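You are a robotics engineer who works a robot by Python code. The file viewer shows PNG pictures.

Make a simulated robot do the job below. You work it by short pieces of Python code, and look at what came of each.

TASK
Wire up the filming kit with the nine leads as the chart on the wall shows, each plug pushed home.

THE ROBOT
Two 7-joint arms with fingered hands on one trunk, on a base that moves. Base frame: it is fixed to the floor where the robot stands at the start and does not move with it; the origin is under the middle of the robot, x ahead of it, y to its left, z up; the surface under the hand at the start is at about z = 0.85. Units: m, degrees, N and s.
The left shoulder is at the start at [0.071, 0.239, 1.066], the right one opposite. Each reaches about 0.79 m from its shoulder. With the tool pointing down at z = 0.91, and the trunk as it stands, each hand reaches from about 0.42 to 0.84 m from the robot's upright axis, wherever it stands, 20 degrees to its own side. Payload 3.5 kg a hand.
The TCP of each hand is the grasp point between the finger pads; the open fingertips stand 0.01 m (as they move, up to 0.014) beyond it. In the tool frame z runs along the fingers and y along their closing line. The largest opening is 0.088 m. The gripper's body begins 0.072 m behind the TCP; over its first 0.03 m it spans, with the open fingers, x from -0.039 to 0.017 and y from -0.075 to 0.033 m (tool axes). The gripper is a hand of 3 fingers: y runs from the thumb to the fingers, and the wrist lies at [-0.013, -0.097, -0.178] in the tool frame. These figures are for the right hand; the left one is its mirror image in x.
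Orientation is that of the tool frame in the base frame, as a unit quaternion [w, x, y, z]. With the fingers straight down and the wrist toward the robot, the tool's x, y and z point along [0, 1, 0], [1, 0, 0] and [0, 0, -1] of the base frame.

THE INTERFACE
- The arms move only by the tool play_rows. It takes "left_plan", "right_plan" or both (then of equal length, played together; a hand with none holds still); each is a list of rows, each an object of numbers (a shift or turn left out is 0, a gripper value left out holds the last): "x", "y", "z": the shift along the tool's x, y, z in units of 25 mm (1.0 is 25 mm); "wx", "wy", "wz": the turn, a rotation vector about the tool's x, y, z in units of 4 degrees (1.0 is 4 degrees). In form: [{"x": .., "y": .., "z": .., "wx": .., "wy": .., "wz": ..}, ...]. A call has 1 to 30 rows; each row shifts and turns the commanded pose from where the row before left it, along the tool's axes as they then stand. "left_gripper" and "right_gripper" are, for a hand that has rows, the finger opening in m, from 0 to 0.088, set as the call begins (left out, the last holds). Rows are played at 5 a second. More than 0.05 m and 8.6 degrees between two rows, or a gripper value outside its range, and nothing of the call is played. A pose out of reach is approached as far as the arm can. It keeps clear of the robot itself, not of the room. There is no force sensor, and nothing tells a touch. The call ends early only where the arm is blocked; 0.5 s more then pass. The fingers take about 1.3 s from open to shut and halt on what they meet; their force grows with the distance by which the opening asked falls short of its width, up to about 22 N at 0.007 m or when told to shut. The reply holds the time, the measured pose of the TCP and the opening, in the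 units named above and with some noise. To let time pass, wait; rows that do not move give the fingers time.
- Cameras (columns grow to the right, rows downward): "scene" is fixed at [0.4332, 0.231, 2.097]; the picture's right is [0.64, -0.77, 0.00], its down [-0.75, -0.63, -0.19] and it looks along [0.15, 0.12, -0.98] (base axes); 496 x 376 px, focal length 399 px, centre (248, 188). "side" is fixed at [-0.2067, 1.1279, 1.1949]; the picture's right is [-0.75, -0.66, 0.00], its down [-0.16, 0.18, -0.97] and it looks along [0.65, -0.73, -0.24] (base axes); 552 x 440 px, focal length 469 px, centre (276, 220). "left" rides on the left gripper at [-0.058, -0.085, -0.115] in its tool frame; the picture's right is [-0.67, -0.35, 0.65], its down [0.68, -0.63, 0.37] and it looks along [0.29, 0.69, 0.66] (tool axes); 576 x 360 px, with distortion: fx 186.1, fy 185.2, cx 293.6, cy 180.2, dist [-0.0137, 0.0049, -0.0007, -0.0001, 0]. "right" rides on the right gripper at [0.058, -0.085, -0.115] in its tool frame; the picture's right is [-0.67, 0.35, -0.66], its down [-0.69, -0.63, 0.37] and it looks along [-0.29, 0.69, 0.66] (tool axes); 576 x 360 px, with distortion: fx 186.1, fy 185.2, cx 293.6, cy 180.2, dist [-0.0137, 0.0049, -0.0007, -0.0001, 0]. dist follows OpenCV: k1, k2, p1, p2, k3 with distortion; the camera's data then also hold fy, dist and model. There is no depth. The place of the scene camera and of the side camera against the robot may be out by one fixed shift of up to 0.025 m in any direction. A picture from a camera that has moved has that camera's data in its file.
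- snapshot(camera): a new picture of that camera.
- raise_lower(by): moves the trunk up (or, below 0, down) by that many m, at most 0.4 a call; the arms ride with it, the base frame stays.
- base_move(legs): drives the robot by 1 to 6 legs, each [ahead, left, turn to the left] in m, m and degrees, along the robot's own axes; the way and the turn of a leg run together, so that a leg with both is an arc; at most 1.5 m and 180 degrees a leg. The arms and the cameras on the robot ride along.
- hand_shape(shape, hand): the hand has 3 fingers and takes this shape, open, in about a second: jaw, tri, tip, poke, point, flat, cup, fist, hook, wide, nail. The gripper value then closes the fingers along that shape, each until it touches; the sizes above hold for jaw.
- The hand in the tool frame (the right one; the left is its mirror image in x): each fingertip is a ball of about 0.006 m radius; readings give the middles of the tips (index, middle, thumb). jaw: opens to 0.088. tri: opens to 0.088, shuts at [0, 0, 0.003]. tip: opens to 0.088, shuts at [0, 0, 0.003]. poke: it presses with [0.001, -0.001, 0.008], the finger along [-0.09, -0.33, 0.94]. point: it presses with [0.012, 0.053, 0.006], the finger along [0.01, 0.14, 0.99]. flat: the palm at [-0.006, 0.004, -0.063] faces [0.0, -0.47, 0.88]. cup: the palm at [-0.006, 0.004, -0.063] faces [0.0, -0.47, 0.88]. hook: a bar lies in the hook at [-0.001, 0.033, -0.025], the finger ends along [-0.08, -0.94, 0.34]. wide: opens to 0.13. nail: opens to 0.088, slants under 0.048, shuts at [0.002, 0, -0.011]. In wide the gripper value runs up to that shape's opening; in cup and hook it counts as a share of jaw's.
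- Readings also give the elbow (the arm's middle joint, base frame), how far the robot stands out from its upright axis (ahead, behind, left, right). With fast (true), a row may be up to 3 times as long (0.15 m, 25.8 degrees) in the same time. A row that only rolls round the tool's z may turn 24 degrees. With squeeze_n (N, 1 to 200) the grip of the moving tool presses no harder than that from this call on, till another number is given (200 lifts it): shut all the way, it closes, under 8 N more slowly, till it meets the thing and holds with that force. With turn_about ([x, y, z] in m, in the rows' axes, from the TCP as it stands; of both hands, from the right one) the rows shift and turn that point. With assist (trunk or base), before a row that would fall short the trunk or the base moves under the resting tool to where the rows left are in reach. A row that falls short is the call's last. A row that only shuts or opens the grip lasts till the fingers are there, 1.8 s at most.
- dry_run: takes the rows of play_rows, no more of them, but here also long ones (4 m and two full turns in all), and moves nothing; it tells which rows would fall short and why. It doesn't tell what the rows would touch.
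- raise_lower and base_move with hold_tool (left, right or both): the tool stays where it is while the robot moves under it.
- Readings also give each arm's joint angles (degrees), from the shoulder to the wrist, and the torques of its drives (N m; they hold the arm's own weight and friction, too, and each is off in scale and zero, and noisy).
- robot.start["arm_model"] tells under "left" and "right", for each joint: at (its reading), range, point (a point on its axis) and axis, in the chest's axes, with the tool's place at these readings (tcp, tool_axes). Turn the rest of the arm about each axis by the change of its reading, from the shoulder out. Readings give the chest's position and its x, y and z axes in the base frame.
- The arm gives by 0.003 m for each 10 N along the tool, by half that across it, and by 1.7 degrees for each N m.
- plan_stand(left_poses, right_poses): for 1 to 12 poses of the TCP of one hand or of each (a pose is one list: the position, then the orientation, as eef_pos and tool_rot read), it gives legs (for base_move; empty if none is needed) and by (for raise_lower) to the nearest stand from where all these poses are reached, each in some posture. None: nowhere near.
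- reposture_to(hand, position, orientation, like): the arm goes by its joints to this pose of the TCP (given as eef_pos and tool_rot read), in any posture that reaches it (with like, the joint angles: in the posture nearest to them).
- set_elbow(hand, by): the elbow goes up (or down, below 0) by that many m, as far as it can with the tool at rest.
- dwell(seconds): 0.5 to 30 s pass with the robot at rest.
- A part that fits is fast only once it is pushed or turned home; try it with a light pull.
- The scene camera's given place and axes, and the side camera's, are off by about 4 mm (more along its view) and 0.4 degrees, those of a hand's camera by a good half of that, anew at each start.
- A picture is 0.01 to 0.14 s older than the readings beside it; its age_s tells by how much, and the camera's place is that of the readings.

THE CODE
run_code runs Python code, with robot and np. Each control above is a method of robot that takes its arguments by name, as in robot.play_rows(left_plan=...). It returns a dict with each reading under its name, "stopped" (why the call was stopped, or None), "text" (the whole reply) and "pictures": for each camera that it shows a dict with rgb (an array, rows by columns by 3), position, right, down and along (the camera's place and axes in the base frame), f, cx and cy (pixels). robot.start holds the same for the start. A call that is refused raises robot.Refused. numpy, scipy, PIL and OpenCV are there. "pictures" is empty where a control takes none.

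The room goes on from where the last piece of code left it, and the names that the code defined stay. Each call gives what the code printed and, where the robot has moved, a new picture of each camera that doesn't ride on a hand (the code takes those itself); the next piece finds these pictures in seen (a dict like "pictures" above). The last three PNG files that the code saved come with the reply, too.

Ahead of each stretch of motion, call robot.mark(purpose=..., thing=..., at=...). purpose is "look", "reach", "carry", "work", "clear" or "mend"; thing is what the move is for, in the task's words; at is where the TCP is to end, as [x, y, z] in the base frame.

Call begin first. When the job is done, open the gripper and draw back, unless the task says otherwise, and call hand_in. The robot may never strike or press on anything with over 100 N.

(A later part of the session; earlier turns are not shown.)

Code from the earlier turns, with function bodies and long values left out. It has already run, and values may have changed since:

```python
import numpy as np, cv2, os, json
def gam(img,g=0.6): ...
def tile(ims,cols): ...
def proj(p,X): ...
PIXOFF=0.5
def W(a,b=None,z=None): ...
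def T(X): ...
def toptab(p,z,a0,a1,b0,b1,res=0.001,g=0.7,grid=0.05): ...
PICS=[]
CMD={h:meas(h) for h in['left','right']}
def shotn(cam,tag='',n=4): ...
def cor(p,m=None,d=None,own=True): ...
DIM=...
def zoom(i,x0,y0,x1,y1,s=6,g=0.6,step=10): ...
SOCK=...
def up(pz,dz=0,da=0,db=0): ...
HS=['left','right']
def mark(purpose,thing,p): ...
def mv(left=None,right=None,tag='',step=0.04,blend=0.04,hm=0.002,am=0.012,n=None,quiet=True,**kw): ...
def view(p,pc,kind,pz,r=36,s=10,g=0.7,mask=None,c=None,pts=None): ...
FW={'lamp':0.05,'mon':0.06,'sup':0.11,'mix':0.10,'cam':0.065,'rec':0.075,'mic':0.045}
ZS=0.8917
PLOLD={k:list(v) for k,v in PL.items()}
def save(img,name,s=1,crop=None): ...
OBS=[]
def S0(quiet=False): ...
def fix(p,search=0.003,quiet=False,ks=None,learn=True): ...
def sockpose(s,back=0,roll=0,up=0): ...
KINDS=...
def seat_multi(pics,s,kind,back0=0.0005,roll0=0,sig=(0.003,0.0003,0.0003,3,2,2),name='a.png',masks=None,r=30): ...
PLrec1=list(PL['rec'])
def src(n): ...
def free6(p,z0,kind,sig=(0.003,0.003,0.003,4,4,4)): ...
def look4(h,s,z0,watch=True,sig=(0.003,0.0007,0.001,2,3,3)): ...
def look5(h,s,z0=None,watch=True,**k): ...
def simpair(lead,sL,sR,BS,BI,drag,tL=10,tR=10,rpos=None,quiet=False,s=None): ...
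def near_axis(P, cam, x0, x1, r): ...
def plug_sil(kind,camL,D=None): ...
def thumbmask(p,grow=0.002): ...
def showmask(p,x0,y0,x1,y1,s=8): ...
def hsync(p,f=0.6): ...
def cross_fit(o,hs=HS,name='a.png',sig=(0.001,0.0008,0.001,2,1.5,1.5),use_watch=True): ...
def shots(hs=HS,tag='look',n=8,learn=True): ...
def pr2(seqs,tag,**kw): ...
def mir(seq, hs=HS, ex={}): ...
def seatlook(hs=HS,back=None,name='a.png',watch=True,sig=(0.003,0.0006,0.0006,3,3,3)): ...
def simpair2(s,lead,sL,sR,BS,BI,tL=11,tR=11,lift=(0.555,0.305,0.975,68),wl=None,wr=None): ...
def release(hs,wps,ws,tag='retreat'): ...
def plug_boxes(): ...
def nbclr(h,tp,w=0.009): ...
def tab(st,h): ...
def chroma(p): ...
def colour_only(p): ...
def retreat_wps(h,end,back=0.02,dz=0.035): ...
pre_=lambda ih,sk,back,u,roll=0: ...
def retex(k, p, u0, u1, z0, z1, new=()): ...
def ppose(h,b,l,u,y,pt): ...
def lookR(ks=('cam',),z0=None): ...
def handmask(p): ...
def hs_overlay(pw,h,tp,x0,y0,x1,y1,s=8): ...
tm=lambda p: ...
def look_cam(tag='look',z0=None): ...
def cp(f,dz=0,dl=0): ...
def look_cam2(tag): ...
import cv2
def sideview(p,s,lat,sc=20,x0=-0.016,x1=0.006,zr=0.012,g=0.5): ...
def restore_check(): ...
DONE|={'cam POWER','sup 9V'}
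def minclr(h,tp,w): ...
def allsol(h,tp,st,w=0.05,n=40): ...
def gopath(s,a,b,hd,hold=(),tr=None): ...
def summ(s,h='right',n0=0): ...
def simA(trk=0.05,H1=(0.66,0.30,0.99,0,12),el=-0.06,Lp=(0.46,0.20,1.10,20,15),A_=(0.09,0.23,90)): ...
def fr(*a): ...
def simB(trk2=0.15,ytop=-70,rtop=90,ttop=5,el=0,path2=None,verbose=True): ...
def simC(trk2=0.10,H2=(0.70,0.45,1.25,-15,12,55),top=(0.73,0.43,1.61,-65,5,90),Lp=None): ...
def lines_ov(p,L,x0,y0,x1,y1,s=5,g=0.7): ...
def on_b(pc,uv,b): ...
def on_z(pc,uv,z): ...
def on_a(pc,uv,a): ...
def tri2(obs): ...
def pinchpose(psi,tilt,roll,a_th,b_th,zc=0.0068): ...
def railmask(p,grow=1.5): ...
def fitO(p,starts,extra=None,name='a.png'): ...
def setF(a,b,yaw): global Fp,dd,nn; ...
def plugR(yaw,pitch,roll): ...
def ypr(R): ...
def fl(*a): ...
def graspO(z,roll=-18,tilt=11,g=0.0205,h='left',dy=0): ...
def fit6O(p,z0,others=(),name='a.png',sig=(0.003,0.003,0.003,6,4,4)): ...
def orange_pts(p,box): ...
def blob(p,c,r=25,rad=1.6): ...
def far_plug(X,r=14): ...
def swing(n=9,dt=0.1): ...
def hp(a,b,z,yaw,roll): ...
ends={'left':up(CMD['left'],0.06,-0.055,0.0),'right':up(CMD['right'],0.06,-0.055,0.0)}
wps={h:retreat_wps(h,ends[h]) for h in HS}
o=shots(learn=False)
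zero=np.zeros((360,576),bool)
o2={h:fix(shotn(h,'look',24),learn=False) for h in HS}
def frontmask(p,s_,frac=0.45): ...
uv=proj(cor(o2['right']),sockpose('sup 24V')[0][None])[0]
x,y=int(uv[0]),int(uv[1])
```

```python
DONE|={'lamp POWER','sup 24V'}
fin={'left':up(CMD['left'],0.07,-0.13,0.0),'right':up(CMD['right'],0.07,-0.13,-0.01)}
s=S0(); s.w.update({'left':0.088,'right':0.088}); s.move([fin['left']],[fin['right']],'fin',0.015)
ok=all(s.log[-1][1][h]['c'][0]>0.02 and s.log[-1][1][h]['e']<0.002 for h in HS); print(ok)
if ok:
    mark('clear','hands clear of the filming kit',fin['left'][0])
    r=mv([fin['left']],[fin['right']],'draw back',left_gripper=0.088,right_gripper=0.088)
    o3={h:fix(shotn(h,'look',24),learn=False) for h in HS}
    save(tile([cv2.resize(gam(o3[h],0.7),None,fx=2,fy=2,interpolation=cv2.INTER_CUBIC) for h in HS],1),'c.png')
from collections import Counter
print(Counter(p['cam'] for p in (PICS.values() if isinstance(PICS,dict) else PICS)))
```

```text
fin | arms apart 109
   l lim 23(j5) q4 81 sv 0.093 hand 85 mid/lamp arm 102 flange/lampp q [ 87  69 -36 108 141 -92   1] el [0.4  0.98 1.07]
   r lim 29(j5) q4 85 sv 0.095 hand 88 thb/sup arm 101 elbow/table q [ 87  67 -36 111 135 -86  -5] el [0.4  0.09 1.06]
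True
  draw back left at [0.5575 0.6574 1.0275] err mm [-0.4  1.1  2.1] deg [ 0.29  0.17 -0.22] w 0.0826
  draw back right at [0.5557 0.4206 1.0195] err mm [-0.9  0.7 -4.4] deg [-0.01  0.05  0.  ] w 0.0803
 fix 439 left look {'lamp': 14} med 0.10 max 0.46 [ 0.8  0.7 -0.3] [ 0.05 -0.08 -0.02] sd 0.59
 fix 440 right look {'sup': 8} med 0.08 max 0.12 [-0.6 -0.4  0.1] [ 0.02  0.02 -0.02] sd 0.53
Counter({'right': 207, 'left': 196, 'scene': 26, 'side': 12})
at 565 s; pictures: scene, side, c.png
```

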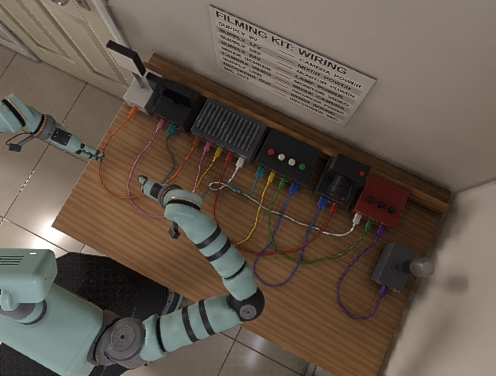

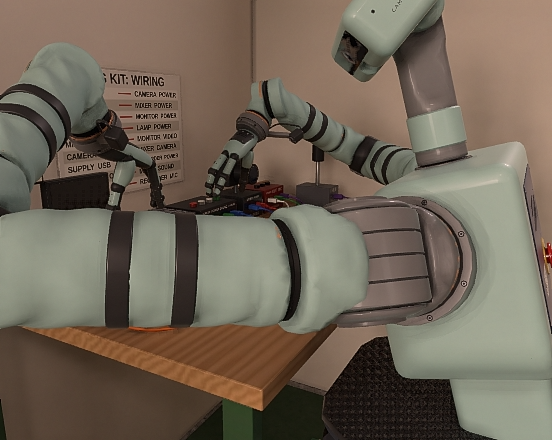

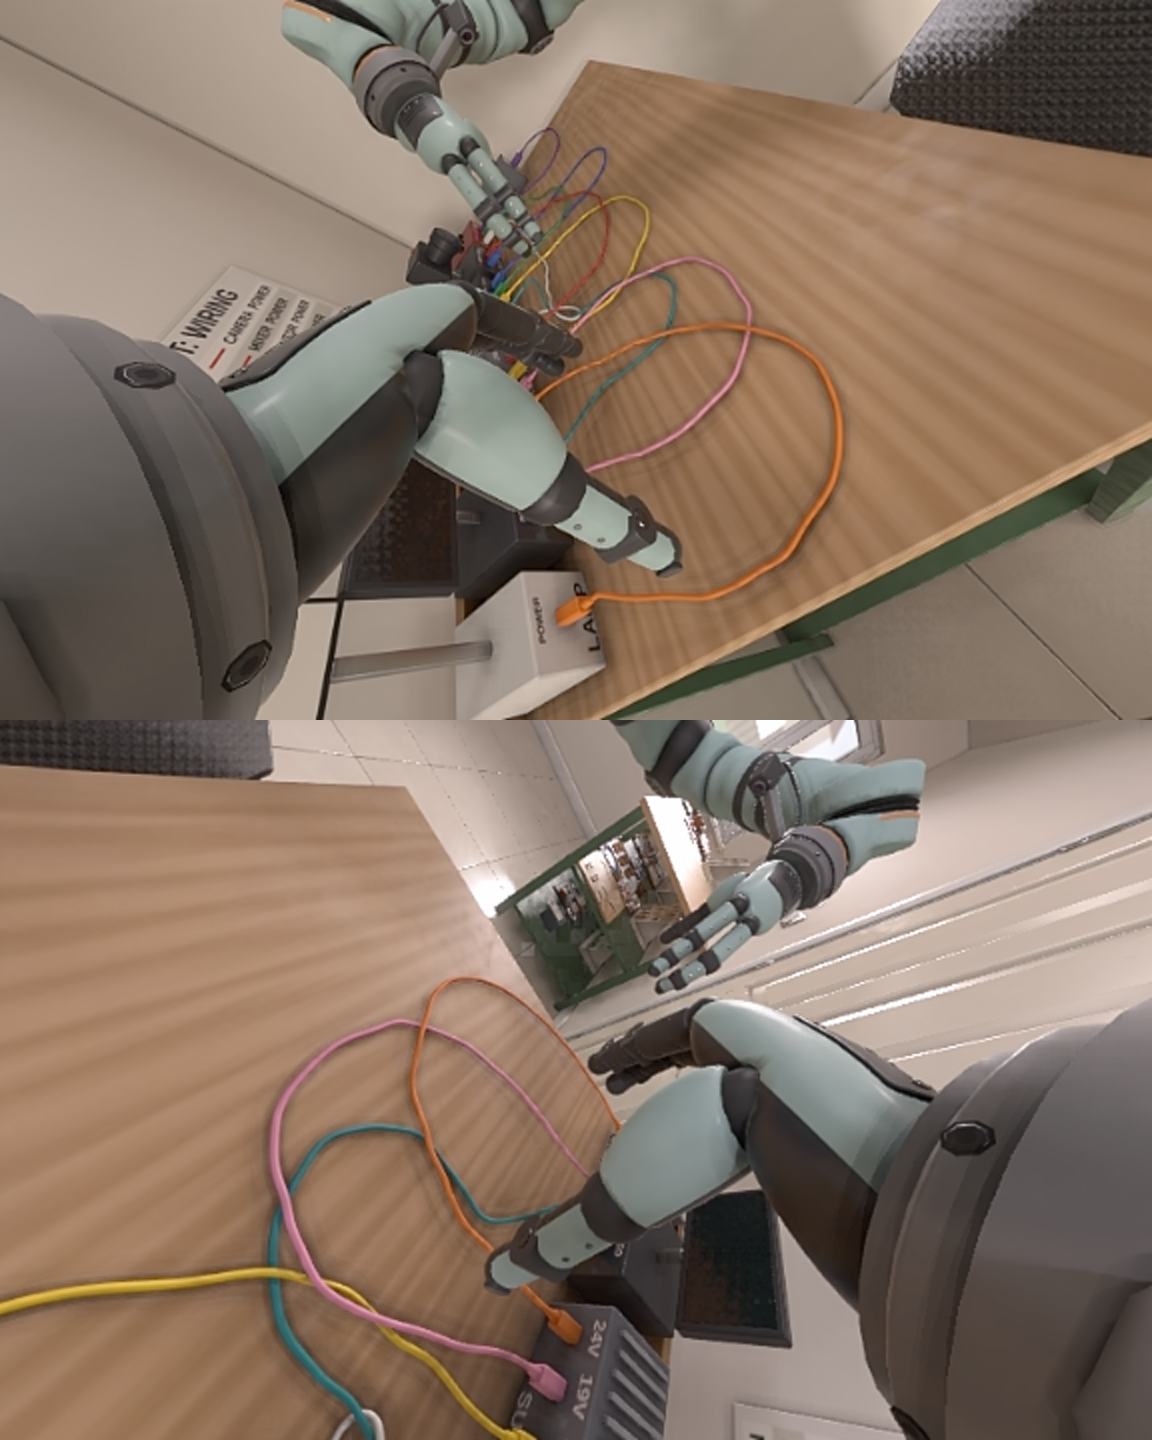

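```python
sc=shotn('scene','final',32)
PL=list(PICS.values()) if isinstance(PICS,dict) else PICS
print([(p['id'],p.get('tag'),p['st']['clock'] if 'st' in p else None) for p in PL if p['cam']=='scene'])
src('toptab'); src('ortho'); src('view')
save(zoom(sc,105,80,275,200,s=7,g=0.6,step=20),'a.png'); save(zoom(sc,245,140,435,330,s=6,g=0.6,step=20),'b.png')
```

```text
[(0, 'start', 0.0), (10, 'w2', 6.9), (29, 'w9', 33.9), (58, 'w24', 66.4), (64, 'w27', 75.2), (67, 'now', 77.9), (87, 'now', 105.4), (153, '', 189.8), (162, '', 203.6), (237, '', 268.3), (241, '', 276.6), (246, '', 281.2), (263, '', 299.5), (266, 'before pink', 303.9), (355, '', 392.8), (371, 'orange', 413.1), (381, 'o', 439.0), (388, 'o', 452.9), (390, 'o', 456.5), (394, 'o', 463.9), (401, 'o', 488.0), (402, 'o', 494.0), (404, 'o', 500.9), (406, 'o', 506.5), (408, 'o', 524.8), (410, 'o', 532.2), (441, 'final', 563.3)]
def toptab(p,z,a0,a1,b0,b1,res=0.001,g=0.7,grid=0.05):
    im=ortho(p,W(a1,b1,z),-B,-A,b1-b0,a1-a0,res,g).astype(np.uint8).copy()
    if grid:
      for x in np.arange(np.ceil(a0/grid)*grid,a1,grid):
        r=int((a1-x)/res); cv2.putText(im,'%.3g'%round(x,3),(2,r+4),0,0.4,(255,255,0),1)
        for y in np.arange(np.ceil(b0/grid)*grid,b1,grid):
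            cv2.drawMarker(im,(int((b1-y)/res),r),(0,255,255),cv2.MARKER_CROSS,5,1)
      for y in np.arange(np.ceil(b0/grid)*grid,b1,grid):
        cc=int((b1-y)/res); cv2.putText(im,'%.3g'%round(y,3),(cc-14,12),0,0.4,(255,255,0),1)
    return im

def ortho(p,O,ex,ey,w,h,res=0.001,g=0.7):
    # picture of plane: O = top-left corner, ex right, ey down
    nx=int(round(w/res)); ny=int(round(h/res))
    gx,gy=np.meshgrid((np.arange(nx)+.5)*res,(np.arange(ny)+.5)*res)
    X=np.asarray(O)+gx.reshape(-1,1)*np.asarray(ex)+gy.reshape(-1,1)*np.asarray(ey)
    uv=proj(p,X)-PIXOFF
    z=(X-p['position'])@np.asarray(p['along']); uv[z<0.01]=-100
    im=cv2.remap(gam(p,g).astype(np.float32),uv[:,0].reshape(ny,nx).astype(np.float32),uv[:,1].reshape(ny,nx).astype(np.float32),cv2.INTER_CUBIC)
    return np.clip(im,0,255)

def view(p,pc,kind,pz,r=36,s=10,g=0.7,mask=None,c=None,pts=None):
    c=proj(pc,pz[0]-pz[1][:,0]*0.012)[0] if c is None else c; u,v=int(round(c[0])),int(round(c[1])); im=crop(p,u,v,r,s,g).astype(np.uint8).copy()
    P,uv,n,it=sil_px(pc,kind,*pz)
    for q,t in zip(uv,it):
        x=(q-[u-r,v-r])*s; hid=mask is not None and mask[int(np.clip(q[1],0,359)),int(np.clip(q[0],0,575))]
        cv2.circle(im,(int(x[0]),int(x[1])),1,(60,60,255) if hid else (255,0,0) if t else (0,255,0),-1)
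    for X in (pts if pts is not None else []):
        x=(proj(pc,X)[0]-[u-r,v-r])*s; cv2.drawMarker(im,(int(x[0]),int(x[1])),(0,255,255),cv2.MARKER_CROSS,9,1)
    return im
at 568 s; pictures: a.png, b.png
```

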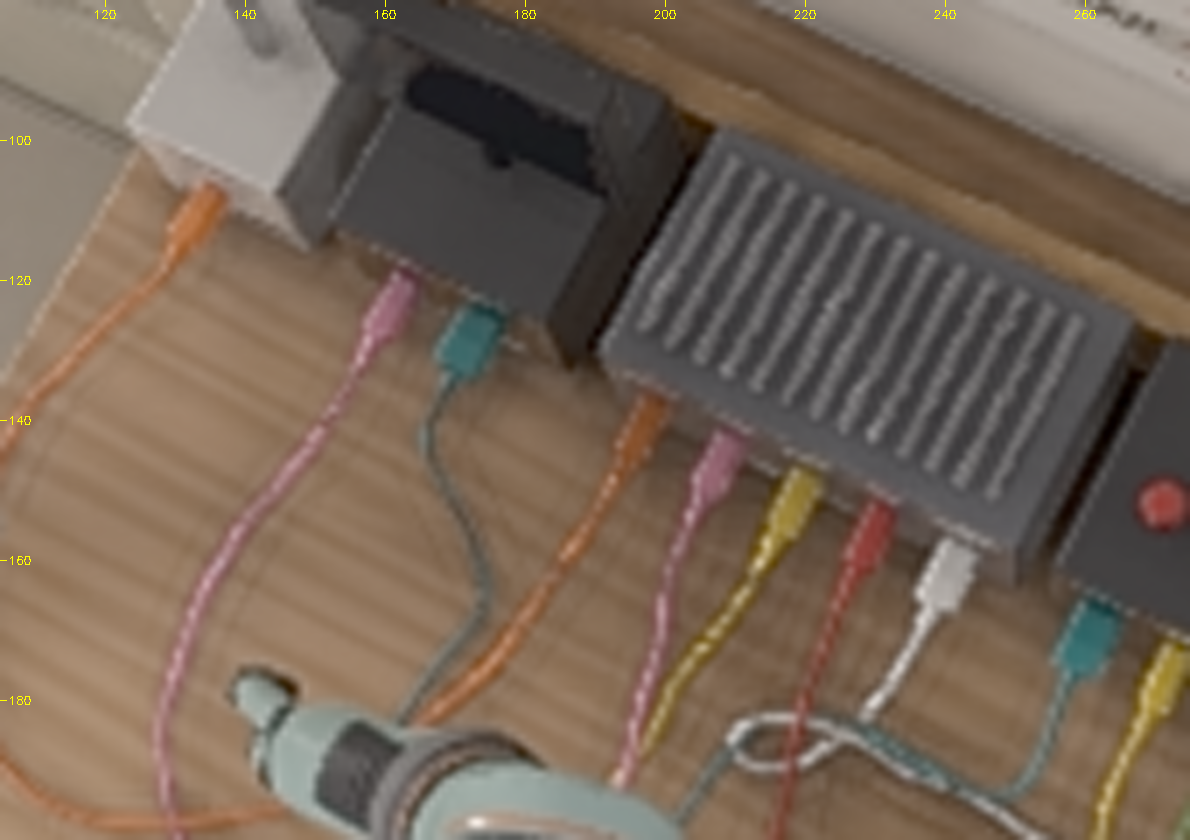

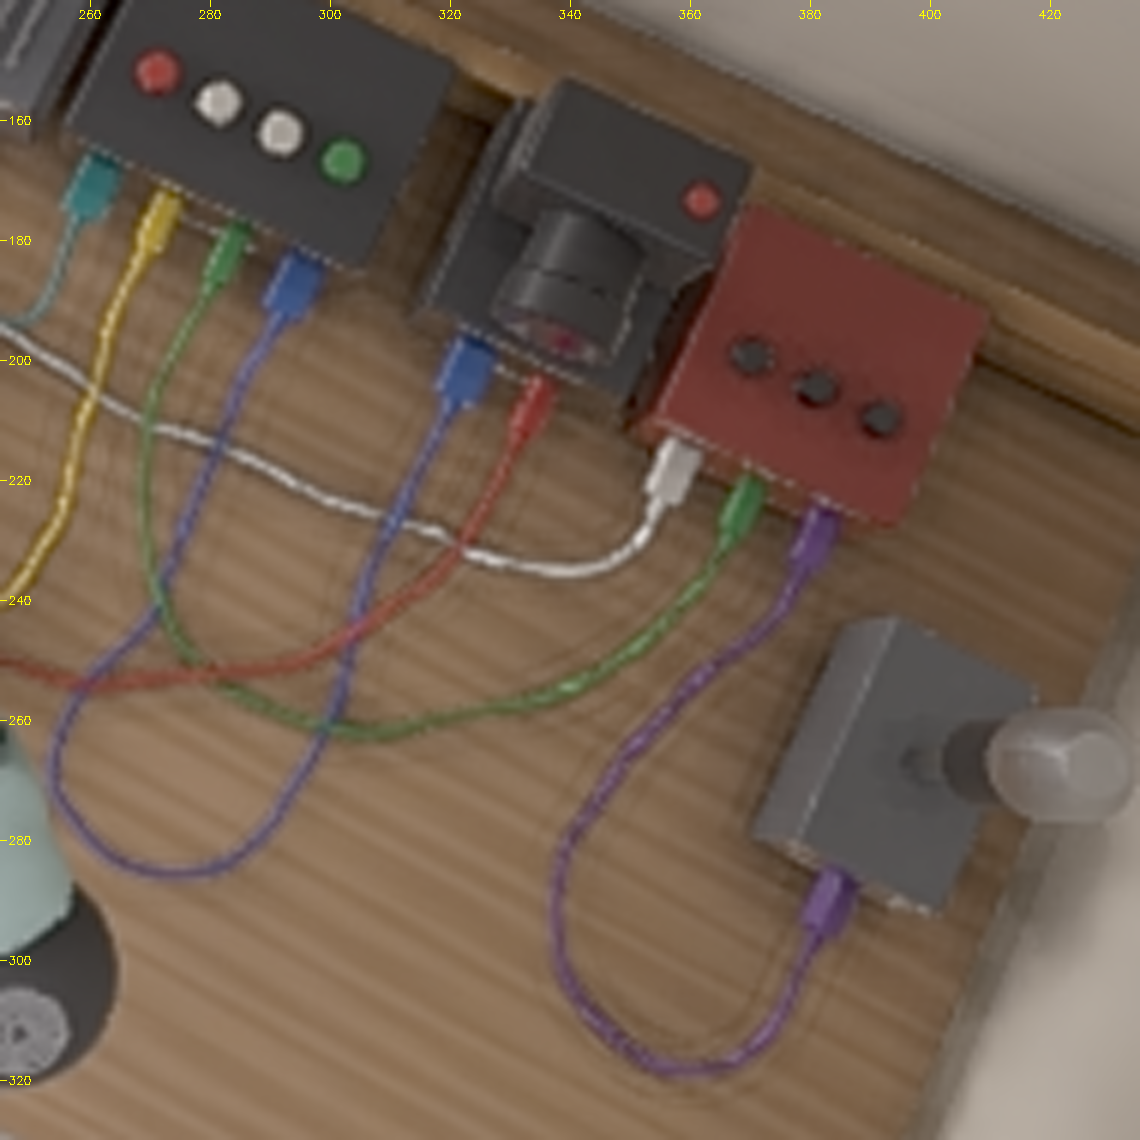

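```python
from scipy.optimize import least_squares
scs=[p for p in PL if p['cam']=='scene']
try: pcs=cor(sc)
except Exception as e: print('cor',e); pcs=sc
def plugpatch(p,s_,dx=0,dy=0,res=0.001,x0=-0.046,x1=-0.008,hw=0.014):
    sp=sockpose(s_); gx,gy=np.meshgrid(np.arange(x0,x1,res)+dx,np.arange(-hw,hw+1e-9,res)+dy)
    X=sp[0]+gx.reshape(-1,1)*sp[1][:,0]+gy.reshape(-1,1)*sp[1][:,1]
    uv=proj(pcs,X)-PIXOFF
    from scipy.ndimage import map_coordinates
    im=p['_b'] if '_b' in p else p.setdefault('_b',cv2.GaussianBlur(np.asarray(p['rgb'],np.float32),(0,0),0.6))
    return np.stack([map_coordinates(im[...,c],[uv[:,1],uv[:,0]],order=3,mode='nearest') for c in range(3)],-1).reshape(gx.shape+(3,))
def chrom(v): return v/(v.sum(-1,keepdims=True)+20)
for s_ in KINDS:
    ref=plugpatch(sc,s_); row=[]
    for p in scs[:-1]:
        if p['id'] not in (87,162,237,246,266,355,371,388,410): continue
        def f(x):
            q=plugpatch(p,s_,x[0]/1000,x[1]/1000); g=(ref*q).sum()/(q*q).sum(); return np.r_[(g*q-ref).ravel()/ref.mean()*0.3,(chrom(q)-chrom(ref)).ravel()*3]
        r0=np.sqrt((f([0,0])**2).mean())
        if r0>0.09: row.append('%d:  -  '%p['id']); continue
        rs=least_squares(f,[0.01,0.01],diff_step=None,x_scale=1,jac=lambda x:np.stack([(f(x+np.eye(2)[i]*0.2)-f(x-np.eye(2)[i]*0.2))/0.4 for i in range(2)],1),max_nfev=5)
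        row.append('%d:%+.1f(%.0f)'%(p['id'],-rs.x[0],np.sqrt((rs.fun**2).mean())*1000))
    print('%-11s'%s_,' '.join(row))
sd0=[p for p in PL if p['cam']=='side']
save(tile([toptab(scs[0],ZS,0.45,0.95,-0.38,0.74,0.001,grid=0),toptab(sc,ZS,0.45,0.95,-0.38,0.74,0.001,grid=0)],1),'a.png')
print([(p['id'],p.get('tag')) for p in sd0])
save(zoom(sd0[0],40,55,195,205,s=6,g=0.8,step=50),'b.png')
```

```text
Traceback (most recent call last):
  File "code456", line 14, in <module>
    ref=plugpatch(sc,s_); row=[]
  File "code456", line 6, in plugpatch
    sp=sockpose(s_); gx,gy=np.meshgrid(np.arange(x0,x1,res)+dx,np.arange(-hw,hw+1e-9,res)+dy)
  File "code121", line 4, in sockpose
    k,u=SOCK[s]; O,U,N=plane_axes(k); R=np.array([N,U,Z]).T
                       ~~~~~~~~~~^^^
  File "code16", line 6, in plane_axes
    a,yaw,b0=(PL[k] if pl is None else pl); R=rv([0,0,yaw]); return W(a,b0,0),R@B,R@A   # origin, u (left), n (into the face)
              ~~^^^
TypeError: list indices must be integers or slices, not str
at 568 s; pictures: none, as the robot has not moved
```

```python
import gc
PICL=PL
cands=[]
for ob in gc.get_objects():
    if isinstance(ob,dict) and 'lamp' in ob and 'sup' in ob and 'mix' in ob:
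        try:
            if len(ob['lamp'])==3: cands.append(ob)
        except Exception: pass
names={id(v):k for k,v in globals().items()}
for c in cands: print(names.get(id(c)),{k:np.round(np.array(v,float),4).tolist() if np.ndim(v[0])==0 else '...' for k,v in c.items()})
print(SOCK); print(FW)
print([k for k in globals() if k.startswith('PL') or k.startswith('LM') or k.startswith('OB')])
```

```text
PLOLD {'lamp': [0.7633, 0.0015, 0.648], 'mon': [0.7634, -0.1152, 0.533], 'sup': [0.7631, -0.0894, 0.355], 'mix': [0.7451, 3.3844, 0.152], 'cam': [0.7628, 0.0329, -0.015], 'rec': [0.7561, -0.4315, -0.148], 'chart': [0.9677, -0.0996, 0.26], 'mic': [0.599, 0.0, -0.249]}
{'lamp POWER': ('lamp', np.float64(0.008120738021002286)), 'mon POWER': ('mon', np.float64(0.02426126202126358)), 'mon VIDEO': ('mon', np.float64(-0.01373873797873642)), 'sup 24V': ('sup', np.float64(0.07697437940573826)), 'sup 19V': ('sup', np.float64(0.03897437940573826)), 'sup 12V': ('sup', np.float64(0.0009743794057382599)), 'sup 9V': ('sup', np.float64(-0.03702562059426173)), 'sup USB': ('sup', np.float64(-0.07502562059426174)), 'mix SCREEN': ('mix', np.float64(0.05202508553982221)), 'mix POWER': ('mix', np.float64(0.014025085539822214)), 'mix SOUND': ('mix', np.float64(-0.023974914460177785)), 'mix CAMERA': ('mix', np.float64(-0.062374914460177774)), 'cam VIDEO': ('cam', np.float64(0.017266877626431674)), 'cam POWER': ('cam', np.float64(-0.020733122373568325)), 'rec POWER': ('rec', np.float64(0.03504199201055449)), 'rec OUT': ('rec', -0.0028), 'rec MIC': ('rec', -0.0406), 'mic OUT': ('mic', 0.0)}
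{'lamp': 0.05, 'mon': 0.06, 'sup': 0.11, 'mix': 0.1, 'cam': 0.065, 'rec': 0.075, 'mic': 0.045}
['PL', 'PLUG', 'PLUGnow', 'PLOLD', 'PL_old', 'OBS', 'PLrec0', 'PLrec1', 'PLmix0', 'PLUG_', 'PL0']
at 568 s; pictures: none, as the robot has not moved
```

```python
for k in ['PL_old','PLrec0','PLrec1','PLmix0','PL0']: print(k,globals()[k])
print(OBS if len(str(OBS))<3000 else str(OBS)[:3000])
src('plug_boxes')
for k,(u,v) in {'mix SCREEN':(262.5,165.5),'mix CAMERA':(297,182),'rec POWER':(359.5,212.5),'rec MIC':(383,224.5),'mic OUT':(385.5,285.5),'sup USB':(241.5,157.5),'cam VIDEO':(325,196.5),'lamp POWER':(135.5,106.5)}.items():
    print(k,np.round(T(on_z(pcs,(u,v),ZS+0.005)),4))
```

```text
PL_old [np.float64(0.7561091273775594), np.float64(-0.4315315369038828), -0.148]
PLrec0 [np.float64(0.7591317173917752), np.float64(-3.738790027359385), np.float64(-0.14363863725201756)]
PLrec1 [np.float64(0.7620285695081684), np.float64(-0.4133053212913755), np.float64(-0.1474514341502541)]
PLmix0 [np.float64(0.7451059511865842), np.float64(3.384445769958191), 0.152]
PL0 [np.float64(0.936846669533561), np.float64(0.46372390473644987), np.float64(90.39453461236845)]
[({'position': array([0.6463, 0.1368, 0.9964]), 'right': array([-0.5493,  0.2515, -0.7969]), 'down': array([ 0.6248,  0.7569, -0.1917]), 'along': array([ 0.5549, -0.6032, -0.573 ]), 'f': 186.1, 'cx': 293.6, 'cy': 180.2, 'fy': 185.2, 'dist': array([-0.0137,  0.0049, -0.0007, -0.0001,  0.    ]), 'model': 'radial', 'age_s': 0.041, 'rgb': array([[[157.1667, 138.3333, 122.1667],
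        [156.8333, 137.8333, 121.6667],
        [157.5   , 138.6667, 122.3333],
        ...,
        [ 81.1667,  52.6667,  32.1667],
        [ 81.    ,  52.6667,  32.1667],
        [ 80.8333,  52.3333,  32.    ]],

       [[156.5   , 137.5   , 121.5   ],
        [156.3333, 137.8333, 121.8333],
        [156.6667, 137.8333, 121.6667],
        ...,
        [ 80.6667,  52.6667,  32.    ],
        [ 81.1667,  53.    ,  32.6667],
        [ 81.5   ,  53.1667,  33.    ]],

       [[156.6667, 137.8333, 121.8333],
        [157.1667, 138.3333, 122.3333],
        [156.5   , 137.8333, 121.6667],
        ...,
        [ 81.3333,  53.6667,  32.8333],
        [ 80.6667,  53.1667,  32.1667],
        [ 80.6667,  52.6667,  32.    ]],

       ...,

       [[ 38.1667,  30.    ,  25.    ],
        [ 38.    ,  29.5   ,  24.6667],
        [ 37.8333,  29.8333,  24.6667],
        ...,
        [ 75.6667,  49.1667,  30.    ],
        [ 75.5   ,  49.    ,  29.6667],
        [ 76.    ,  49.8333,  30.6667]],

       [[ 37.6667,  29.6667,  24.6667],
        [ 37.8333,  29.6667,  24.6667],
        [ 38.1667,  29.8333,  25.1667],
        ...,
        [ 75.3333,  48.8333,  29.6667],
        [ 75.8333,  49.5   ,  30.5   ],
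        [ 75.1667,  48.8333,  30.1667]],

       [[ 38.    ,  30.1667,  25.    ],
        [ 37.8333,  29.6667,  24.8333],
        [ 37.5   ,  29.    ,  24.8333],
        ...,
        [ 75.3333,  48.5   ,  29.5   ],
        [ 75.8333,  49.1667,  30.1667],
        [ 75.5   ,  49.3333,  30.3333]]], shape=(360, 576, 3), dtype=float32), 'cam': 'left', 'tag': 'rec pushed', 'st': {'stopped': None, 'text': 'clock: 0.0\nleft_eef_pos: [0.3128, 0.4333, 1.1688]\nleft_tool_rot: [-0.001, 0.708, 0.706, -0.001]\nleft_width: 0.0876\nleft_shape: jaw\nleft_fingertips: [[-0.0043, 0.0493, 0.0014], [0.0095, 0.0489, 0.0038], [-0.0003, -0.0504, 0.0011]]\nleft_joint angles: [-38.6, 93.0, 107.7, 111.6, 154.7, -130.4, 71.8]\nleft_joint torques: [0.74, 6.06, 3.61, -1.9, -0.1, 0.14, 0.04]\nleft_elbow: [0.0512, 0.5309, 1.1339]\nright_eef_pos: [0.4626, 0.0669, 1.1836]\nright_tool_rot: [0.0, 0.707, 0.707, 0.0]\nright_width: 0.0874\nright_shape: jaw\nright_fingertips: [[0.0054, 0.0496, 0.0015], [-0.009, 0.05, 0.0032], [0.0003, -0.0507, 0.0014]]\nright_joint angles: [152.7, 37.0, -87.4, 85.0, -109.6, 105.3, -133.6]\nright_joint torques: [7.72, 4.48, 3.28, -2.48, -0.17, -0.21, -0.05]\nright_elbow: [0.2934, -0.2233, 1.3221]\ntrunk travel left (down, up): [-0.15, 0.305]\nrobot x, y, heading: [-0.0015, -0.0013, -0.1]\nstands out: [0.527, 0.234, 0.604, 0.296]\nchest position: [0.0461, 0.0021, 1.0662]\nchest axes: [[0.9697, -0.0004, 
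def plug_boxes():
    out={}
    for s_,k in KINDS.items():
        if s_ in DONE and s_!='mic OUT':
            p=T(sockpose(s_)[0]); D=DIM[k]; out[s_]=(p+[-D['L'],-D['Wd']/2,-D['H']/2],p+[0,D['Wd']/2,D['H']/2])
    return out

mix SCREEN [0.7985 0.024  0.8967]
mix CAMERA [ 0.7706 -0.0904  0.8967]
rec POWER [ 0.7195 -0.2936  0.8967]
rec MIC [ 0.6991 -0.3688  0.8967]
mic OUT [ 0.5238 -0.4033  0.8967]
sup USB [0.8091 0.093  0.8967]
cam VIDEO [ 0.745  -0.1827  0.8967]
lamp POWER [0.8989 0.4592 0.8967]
at 568 s; pictures: none, as the robot has not moved
```

```python
PL={k:list(v) for k,v in PLOLD.items()}; PL['rec']=list(PLrec1)
m={k:np.ravel(on_z(pcs,uv_,ZS+0.005)) for k,uv_ in {'mix SCREEN':(262.5,165.5),'mix CAMERA':(297,182),'rec POWER':(359.5,212.5),'rec MIC':(383,224.5),'mic OUT':(385.5,285.5),'sup USB':(241.5,157.5),'cam VIDEO':(325,196.5),'lamp POWER':(135.5,106.5)}.items()}
off=np.mean([m[k][:2]-T(sockpose(k)[0])[:2] for k in('rec POWER','rec MIC','sup USB','cam VIDEO','lamp POWER')],0); print('off',off)
PL['mix']=[0.763,0.0,float(np.mean([m[k][1]-off[1]-SOCK[k][1] for k in('mix SCREEN','mix CAMERA')]))]
PL['mic']=[float(m['mic OUT'][0]-off[0]),0.0,float(m['mic OUT'][1]-off[1])]
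print(PL,{k:np.round(v[:2]-off,4) for k,v in m.items()})
pcs=dict(pcs); pcs['position']=pcs['position']-W(off[0],off[1],0)
for s_ in KINDS:
    ref=plugpatch(sc,s_); row=[]
    for p in scs[:-1]:
        if p['id'] not in (87,162,237,246,266,355,371,388,410): continue
        def f_(x):
            q=plugpatch(p,s_,x[0]/1000,x[1]/1000); g=(ref*q).sum()/(q*q).sum(); return np.r_[(g*q-ref).ravel()/ref.mean()*0.3,(chrom(q)-chrom(ref)).ravel()*3]
        r0=np.sqrt((f_([0,0])**2).mean())
        if r0>0.06: row.append('%d:    -    '%p['id']); continue
        rs=least_squares(f_,[0.01,0.01],jac=lambda x:np.stack([(f_(x+np.eye(2)[i]*0.2)-f_(x-np.eye(2)[i]*0.2))/0.4 for i in range(2)],1),max_nfev=5)
        row.append('%d:%+.1f(%3.0f)'%(p['id'],-rs.x[0],np.sqrt((rs.fun**2).mean())*1000))
    print('%-11s'%s_,' '.join(row))
sd0=[p for p in PICL if p['cam']=='side']
save(tile([toptab(scs[0],ZS,0.45,0.95,-0.38,0.74,0.001,grid=0),toptab(sc,ZS,0.45,0.95,-0.38,0.74,0.001,grid=0)],1),'a.png')
print([(p['id'],p.get('tag')) for p in sd0])
save(zoom(sd0[0],40,55,195,205,s=6,g=0.8,step=50),'b.png')
```

```text
off [ 0.0036 -0.0011]
{'lamp': [np.float64(0.763264595121249), np.float64(0.0015238150731645477), 0.648], 'mon': [np.float64(0.7633602714055756), np.float64(-0.11518923794459551), 0.533], 'sup': [np.float64(0.7631290209685432), np.float64(-0.08937963594440515), 0.355], 'mix': [0.763, 0.0, 0.1598051848207775], 'cam': [np.float64(0.7628266699034701), np.float64(0.032920094396081005), -0.015], 'rec': [np.float64(0.7620285695081684), np.float64(-0.4133053212913755), np.float64(-0.1474514341502541)], 'chart': [np.float64(0.9677273266833569), np.float64(-0.09958723146303236), 0.26], 'mic': [0.6008420315919627, 0.0, -0.26671972963940027]} {'mix SCREEN': array([0.7665, 0.2135]), 'mix CAMERA':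 array([0.7665, 0.0958]), 'rec POWER': array([ 0.765 , -0.1137]), 'rec MIC': array([ 0.7629, -0.1916]), 'mic OUT': array([ 0.6008, -0.2667]), 'sup USB': array([0.7605, 0.2831]), 'cam VIDEO': array([0.7635, 0.0001]), 'lamp POWER': array([0.761 , 0.6601])}
lamp POWER  87:    -     162:    -     237:    -     246:    -     266:    -     355:    -     371:    -     388:    -     410:    -    
mon POWER   87:    -     162:    -     237:    -     246:    -     266:    -     355:    -     371:    -     388:-0.0( 21) 410:-0.0( 20)
mon VIDEO   87:    -     162:+0.0( 30) 237:+0.1( 22) 246:-0.0( 30) 266:-0.0( 31) 355:    -     371:    -     388:+0.2( 27) 410:+0.2( 26)
sup 24V     87:    -     162:    -     237:    -     246:    -     266:    -     355:    -     371:    -     388:    -     410:    -    
sup 19V     87:    -     162:    -     237:    -     246:    -     266:    -     355:    -     371:    -     388:-0.1( 30) 410:-0.2( 37)
sup 12V     87:    -     162:    -     237:    -     246:    -     266:-0.2( 44) 355:    -     371:    -     388:    -     410:-0.2( 35)
sup 9V      87:    -     162:    -     237:    -     246:    -     266:    -     355:    -     371:    -     388:    -     410:-0.1( 33)
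sup USB     87:-0.0( 32) 162:-0.1( 40) 237:    -     246:-0.1( 32) 266:-0.1( 26) 355:+0.2( 53) 371:-0.2( 18) 388:    -     410:-0.2( 16)
mix SCREEN  87:    -     162:-0.1( 17) 237:    -     246:-0.2( 16) 266:+0.2( 16) 355:+0.1( 20) 371:+0.0( 18) 388:+0.1( 13) 410:-0.2( 20)
mix POWER   87:    -     162:    -     237:    -     246:    -     266:+0.1( 10) 355:+0.2( 19) 371:+0.0( 16) 388:-0.2( 10) 410:-0.1( 16)
mix SOUND   87:    -     162:    -     237:    -     246:    -     266:    -     355:-0.1( 13) 371:+0.0( 11) 388:-0.2( 15) 410:-0.2( 20)
mix CAMERA  87:    -     162:    -     237:    -     246:-0.2( 32) 266:-0.2( 20) 355:-0.2( 15) 371:-0.2( 11) 388:-0.2( 26) 410:-0.2( 19)
cam VIDEO   87:    -     162:    -     237:+0.1( 50) 246:+0.0( 33) 266:+0.1( 34) 355:    -     371:-0.2( 35) 388:+0.2( 14) 410:-0.2( 29)
cam POWER   87:    -     162:    -     237:    -     246:    -     266:    -     355:    -     371:    -     388:-0.1( 18) 410:+0.1( 35)
rec POWER   87:    -     162:+0.1( 20) 237:+0.2( 40) 246:-0.1( 19) 266:+0.0( 15) 355:    -     371:    -     388:+0.1(  9) 410:-0.2( 17)
rec OUT     87:    -     162:    -     237:    -     246:    -     266:    -     355:    -     371:    -     388:-0.2( 13) 410:-0.2( 20)
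rec MIC     87:    -     162:-0.0( 34) 237:-0.0( 29) 246:-0.0( 32) 266:-0.0( 28) 355:    -     371:    -     388:+0.2( 16) 410:+0.2( 13)
mic OUT     87:    -     162:+0.2( 21) 237:-0.2( 15) 246:+0.1( 17) 266:-0.2( 14) 355:    -     371:    -     388:+0.1( 14) 410:+0.2( 17)
[(1, 'start'), (68, 'now'), (154, ''), (267, 'before pink'), (336, 'red lifted'), (372, 'orange'), (395, 'o'), (403, 'o'), (405, 'o'), (407, 'o'), (409, 'o'), (411, 'o')]
at 568 s; pictures: a.png, b.png
```

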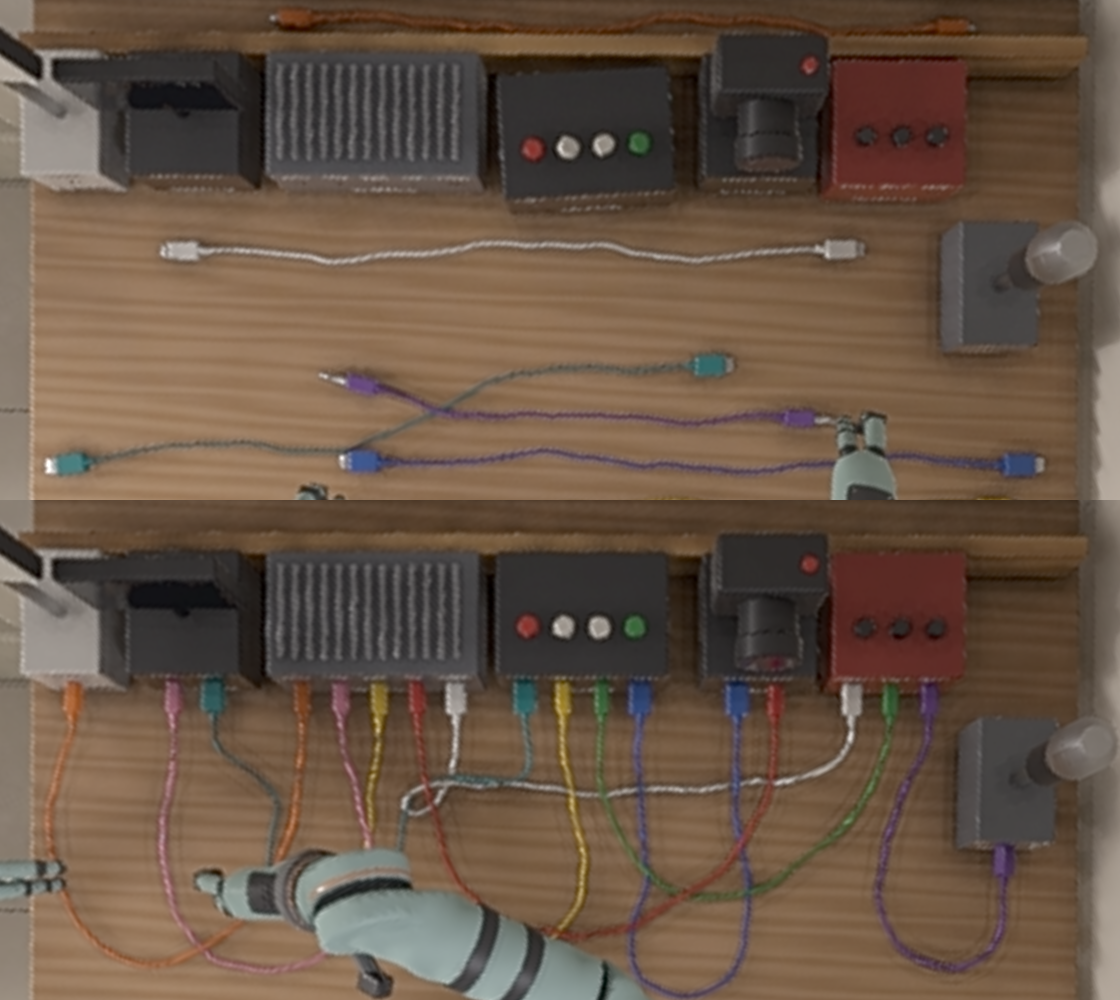

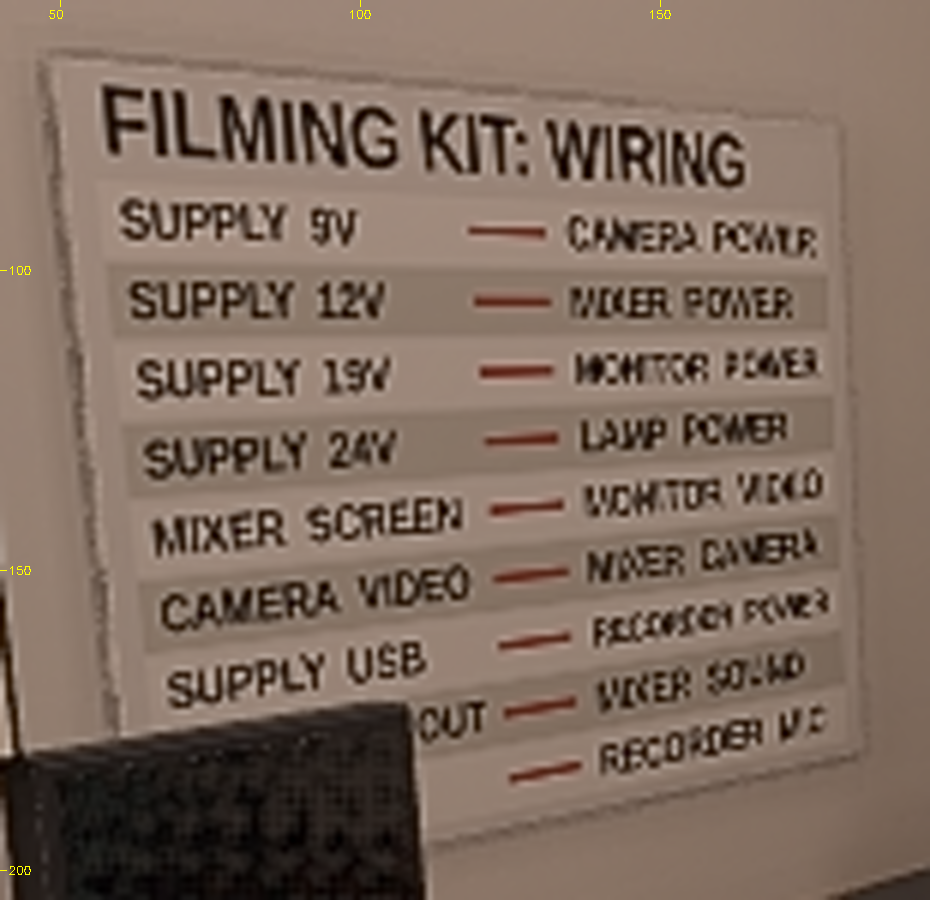

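```python
def drift(p,s_,ref,shift=(0,0)):
    def f_(x):
        q=plugpatch(p,s_,x[0]/1000,x[1]/1000); g=(ref*q).sum()/(q*q).sum(); return np.r_[(g*q-ref).ravel()/ref.mean()*0.3,(chrom(q)-chrom(ref)).ravel()*3]
    x=np.array(shift,float)
    for it in range(10):
        r_=f_(x); J=np.stack([(f_(x+np.eye(2)[i]*0.3)-f_(x-np.eye(2)[i]*0.3))/0.6 for i in range(2)],1)
        x=x-np.clip(np.linalg.lstsq(J,r_,rcond=None)[0],-1.5,1.5)
    return x,np.sqrt((f_(x)**2).mean())
# test: a patch shifted by 2 mm must be recovered
print('test',np.round(drift(sc,'mix POWER',plugpatch(sc,'mix POWER',0.002,0))[0],2))
for s_ in KINDS:
    ref=plugpatch(sc,s_); row=[]
    for p in scs[:-1]:
        if p['id'] not in (87,162,237,246,266,355,371,388,402,410): continue
        x,e=drift(p,s_,ref)
        row.append('%d:%+.1f(%2.0f)'%(p['id'],-x[0],e*1000) if e<0.05 and abs(x).max()<8 else '%d:   -    '%p['id'])
    print('%-11s'%s_,' '.join(row))
```

```text
test [2. 0.]
lamp POWER  87:   -     162:   -     237:   -     246:   -     266:   -     355:   -     371:   -     388:   -     402:   -     410:   -    
mon POWER   87:   -     162:   -     237:   -     246:   -     266:   -     355:   -     371:-7.4(43) 388:-0.4(20) 402:-0.4(19) 410:-0.5(19)
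mon VIDEO   87:   -     162:+0.0(30) 237:+0.3(21) 246:-0.0(30) 266:-0.0(31) 355:   -     371:   -     388:+0.5(27) 402:+0.4(27) 410:+0.3(26)
sup 24V     87:   -     162:   -     237:   -     246:   -     266:   -     355:   -     371:   -     388:   -     402:   -     410:   -    
sup 19V     87:   -     162:   -     237:   -     246:   -     266:   -     355:   -     371:   -     388:-0.1(30) 402:-0.4(35) 410:-0.9(36)
sup 12V     87:   -     162:   -     237:   -     246:   -     266:-0.6(43) 355:   -     371:   -     388:   -     402:-0.5(35) 410:-0.5(35)
sup 9V      87:   -     162:   -     237:   -     246:   -     266:   -     355:   -     371:   -     388:   -     402:-1.0(30) 410:-0.8(32)
sup USB     87:-0.5(27) 162:-1.1(33) 237:   -     246:-1.2(28) 266:-0.9(25) 355:+2.3(50) 371:-0.5(18) 388:   -     402:-0.2(14) 410:-0.4(16)
mix SCREEN  87:   -     162:-0.1(17) 237:   -     246:-0.2(16) 266:+0.6(15) 355:+0.3(20) 371:+0.1(18) 388:+0.1(13) 402:-0.3(16) 410:-0.3(20)
mix POWER   87:   -     162:   -     237:   -     246:   -     266:+0.1(10) 355:+0.4(19) 371:+0.0(16) 388:-0.2(10) 402:-0.3(15) 410:-0.3(16)
mix SOUND   87:   -     162:   -     237:   -     246:   -     266:   -     355:-0.1(13) 371:+0.0(11) 388:-0.2(15) 402:-0.2(19) 410:-0.3(20)
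mix CAMERA  87:   -     162:   -     237:   -     246:-1.1(29) 266:-0.5(19) 355:-0.6(13) 371:-0.6( 9) 388:-1.2(22) 402:-0.6(17) 410:-0.5(18)
cam VIDEO   87:   -     162:   -     237:+0.9(48) 246:+0.4(27) 266:+1.1(23) 355:   -     371:-0.8(34) 388:+0.3(14) 402:-0.6(25) 410:-0.6(29)
cam POWER   87:   -     162:   -     237:   -     246:   -     266:   -     355:   -     371:   -     388:-0.1(18) 402:+0.1(28) 410:+0.3(35)
rec POWER   87:   -     162:+0.2(20) 237:+1.1(39) 246:-0.1(19) 266:+0.0(15) 355:   -     371:   -     388:+0.3( 9) 402:-0.3(17) 410:-0.4(17)
rec OUT     87:   -     162:   -     237:   -     246:   -     266:   -     355:   -     371:   -     388:-0.2(13) 402:-0.2(19) 410:-0.3(20)
rec MIC     87:   -     162:-0.5(32) 237:-0.2(28) 246:-0.3(29) 266:+0.0(25) 355:   -     371:   -     388:+0.2(16) 402:+0.3(12) 410:+0.2(13)
mic OUT     87:   -     162:+0.7(20) 237:-0.9(14) 246:+0.1(17) 266:-0.2(14) 355:   -     371:   -     388:+0.1(14) 402:+0.3(17) 410:+0.3(17)
at 568 s; pictures: none, as the robot has not moved
```

```python
import io,contextlib
def quiet(fn,*a,**k):
    b=io.StringIO()
    with contextlib.redirect_stdout(b): out=fn(*a,**k)
    return out,b.getvalue()
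(_,rel),t=quiet(seat_multi,[o2['right'],o2['left']],'sup 24V','dc',masks=[zero,zero],sig=(0.003,0.0003,0.0003,6,1.5,1.5),name=None); print('24V again',t)
best={}
for s_ in KINDS:
    if s_ in('lamp POWER','sup 24V'): continue
    sp=sockpose(s_); c_=sp[0]-sp[1][:,0]*0.015; row=[]
    for p in PICL[::-1]:
        if p['cam'] not in HS or p['id']<385: continue
        pc=cor(p); d_=np.linalg.norm(c_-pc['position'])
        if d_>0.27 or (c_-pc['position'])@pc['along']<0.03: continue
        uv=proj(pc,np.array([sp[0],c_,sp[0]-sp[1][:,0]*0.035]))
        if (uv<8).any() or (uv[:,0]>568).any() or (uv[:,1]>352).any(): continue
        hm_=handmask(p)
        if hm_[uv[:,1].astype(int),uv[:,0].astype(int)].any(): continue
        try: (z_,rel),t=quiet(seat_multi,[p],s_,KINDS[s_],sig=(0.003,0.0004,0.0004,5,2,2),name=None)
        except Exception as e: continue
        w_=t.split('med')[1].split(); med,n_,sd_=float(w_[0]),int(w_[2]),float(w_[4])
        if med<0.25 and n_>55:
            row.append('%d%s:%+.1f(sd%.1f)'%(p['id'],p['cam'][0],rel[0][0]*1000,sd_)); best.setdefault(s_,[]).append((p,z_,sd_))
        if len(row)>=6: break
    print('%-11s'%s_,' '.join(row))
ims=[]
for s_,v in best.items():
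    p,z_,sd_=min(v[:4],key=lambda t:t[2]); pc=cor(p); rr=int(np.clip(0.034/np.linalg.norm(z_[0]-pc['position'])*186*1.2,14,60))
    im=cv2.resize(view(p,pc,KINDS[s_],z_,rr,int(240/rr)),(300,300),interpolation=cv2.INTER_AREA); cv2.putText(im,'%s %d'%(s_,p['id']),(4,16),0,0.5,(255,255,0),1); ims.append(im)
save(tile(ims,4),'a.png')
```

```text
24V again  in socket frame: face [ 0.  -0.1 -0.3] tip [ 9.1 -0.1 -0.1] mm, turn(roll,pitch,yaw) [-1.8 -1.  -0.1]
  med 0.28 n 195 sd 0.19

mon POWER   398l:-0.9(sd0.5) 397l:-0.9(sd0.6) 396l:-0.8(sd0.6) 393r:-0.3(sd1.1)
mon VIDEO   433l:+0.1(sd0.3) 431l:+0.3(sd0.3) 429l:+0.2(sd0.3) 427l:+0.0(sd0.3) 425l:+0.2(sd0.3) 398l:+0.0(sd0.6)
sup 19V     438r:+0.1(sd0.5) 436r:+0.1(sd0.5) 434r:-0.7(sd0.4) 430r:-0.6(sd0.4) 428r:-0.8(sd0.4) 417r:-1.0(sd0.9)
sup 12V     438r:-0.2(sd0.6) 436r:-0.2(sd0.6) 434r:-0.9(sd0.4) 432r:-1.1(sd0.4) 430r:-0.8(sd0.3) 428r:-1.0(sd0.4)
sup 9V      
sup USB     
mix SCREEN  
mix POWER   
mix SOUND   
mix CAMERA  
cam VIDEO   
cam POWER   
rec POWER   
rec OUT     
rec MIC     
mic OUT
at 568 s; pictures: a.png
```

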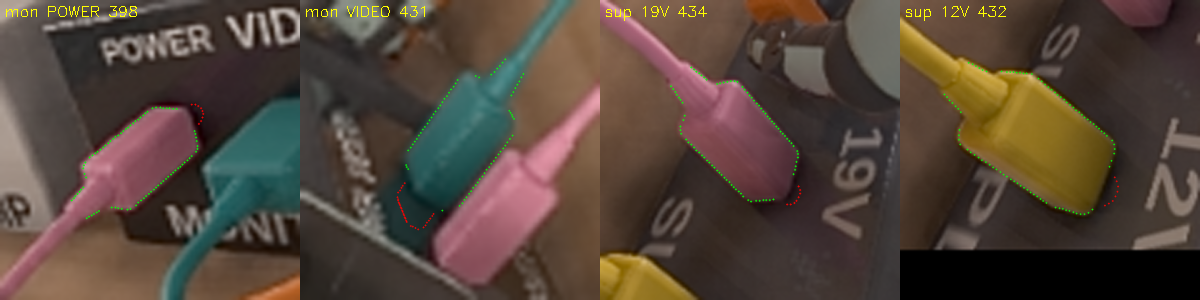

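```python
byid={p['id']:p for p in PICL}
for pair in [(433,434),(431,432),(427,428),(421,422)]:
    (z_,rel),t=quiet(seat_multi,[byid[i] for i in pair],'mon POWER','dc',masks=[zero,zero],sig=(0.003,0.0004,0.0004,6,2,2),name='a.png' if pair[0]==433 else None); print(pair,t.replace('\n',' '))
ims=[]
for s_ in ['sup 9V','sup USB']:
    sp=sockpose(s_); c_=sp[0]-sp[1][:,0]*0.015; L_=[]
    for p in PICL[::-1]:
        if p['cam'] not in HS or p['id']<372: continue
        pc=cor(p); d_=np.linalg.norm(c_-pc['position'])
        if d_>0.5 or (c_-pc['position'])@pc['along']<0.03: continue
        uv=proj(pc,c_[None])[0]
        if not(10<uv[0]<566 and 10<uv[1]<350): continue
        col=np.asarray(p['rgb'],float)[int(uv[1]),int(uv[0])]
        good=(col[0]>1.8*col[1]) if s_=='sup 9V' else (col.min()>110 and col[0]>=col[1])
        if good: L_.append((p['id'],p['cam'][0],round(d_,2)))
    print(s_,L_)
    for i,_,d_ in L_[:4]:
        p=byid[i]; (z_,rel),t=quiet(seat_multi,[p],s_,KINDS[s_],masks=[zero],sig=(0.003,0.0004,0.0004,5,2,2),name=None); print(' ',i,t.replace('\n',' '))
        rr=int(np.clip(0.045/d_*186*1.2,14,60)); im=cv2.resize(view(p,cor(p),KINDS[s_],z_,rr,int(240/rr)),(300,300),interpolation=cv2.INTER_AREA); cv2.putText(im,'%s %d'%(s_,i),(4,16),0,0.5,(255,255,0),1); ims.append(im)
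if ims: save(tile(ims,4),'b.png')
```

```text
(433, 434)  in socket frame: face [-0.4  0.2  0.6] tip [ 8.7 -0.   0.8] mm, turn(roll,pitch,yaw) [-1.5 -1.2 -1.6]   med 0.17 n 205 sd 0.14 
(431, 432)  in socket frame: face [-0.1  0.4  0.6] tip [9.  0.3 0.9] mm, turn(roll,pitch,yaw) [-2.5 -1.9 -0.7]   med 0.18 n 208 sd 0.13 
(427, 428)  in socket frame: face [-0.4  0.3  0.6] tip [8.7 0.1 0.8] mm, turn(roll,pitch,yaw) [-1.  -1.6 -1.6]   med 0.18 n 204 sd 0.13 
(421, 422)  in socket frame: face [0.3 0.4 0.1] tip [ 9.4 -0.   0.2] mm, turn(roll,pitch,yaw) [ 0.6 -0.6 -2.7]   med 0.13 n 140 sd 0.24 
sup 9V [(437, 'l', np.float64(0.48)), (435, 'l', np.float64(0.48)), (415, 'l', np.float64(0.46)), (373, 'r', np.float64(0.48))]
  437  in socket frame: face [ 0.1  0.  -0.1] tip [ 9.2 -0.   0. ] mm, turn(roll,pitch,yaw) [ 2.1 -0.8 -0.4]   med 0.13 n 103 sd 0.45 
  435  in socket frame: face [ 0.1  0.  -0.1] tip [ 9.3 -0.   0. ] mm, turn(roll,pitch,yaw) [ 2.1 -0.8 -0.4]   med 0.13 n 103 sd 0.44 
  415  in socket frame: face [ 0.2 -0.1  0.2] tip [ 9.3 -0.1  0.4] mm, turn(roll,pitch,yaw) [ 6.5 -1.2 -0.2]   med 0.15 n 104 sd 0.49 
  373  in socket frame: face [-0.7 -0.  -0. ] tip [8.4 0.1 0.2] mm, turn(roll,pitch,yaw) [-1.1 -1.8  0.4]   med 0.40 n 100 sd 0.51 
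sup USB []
at 568 s; pictures: a.png, b.png
```

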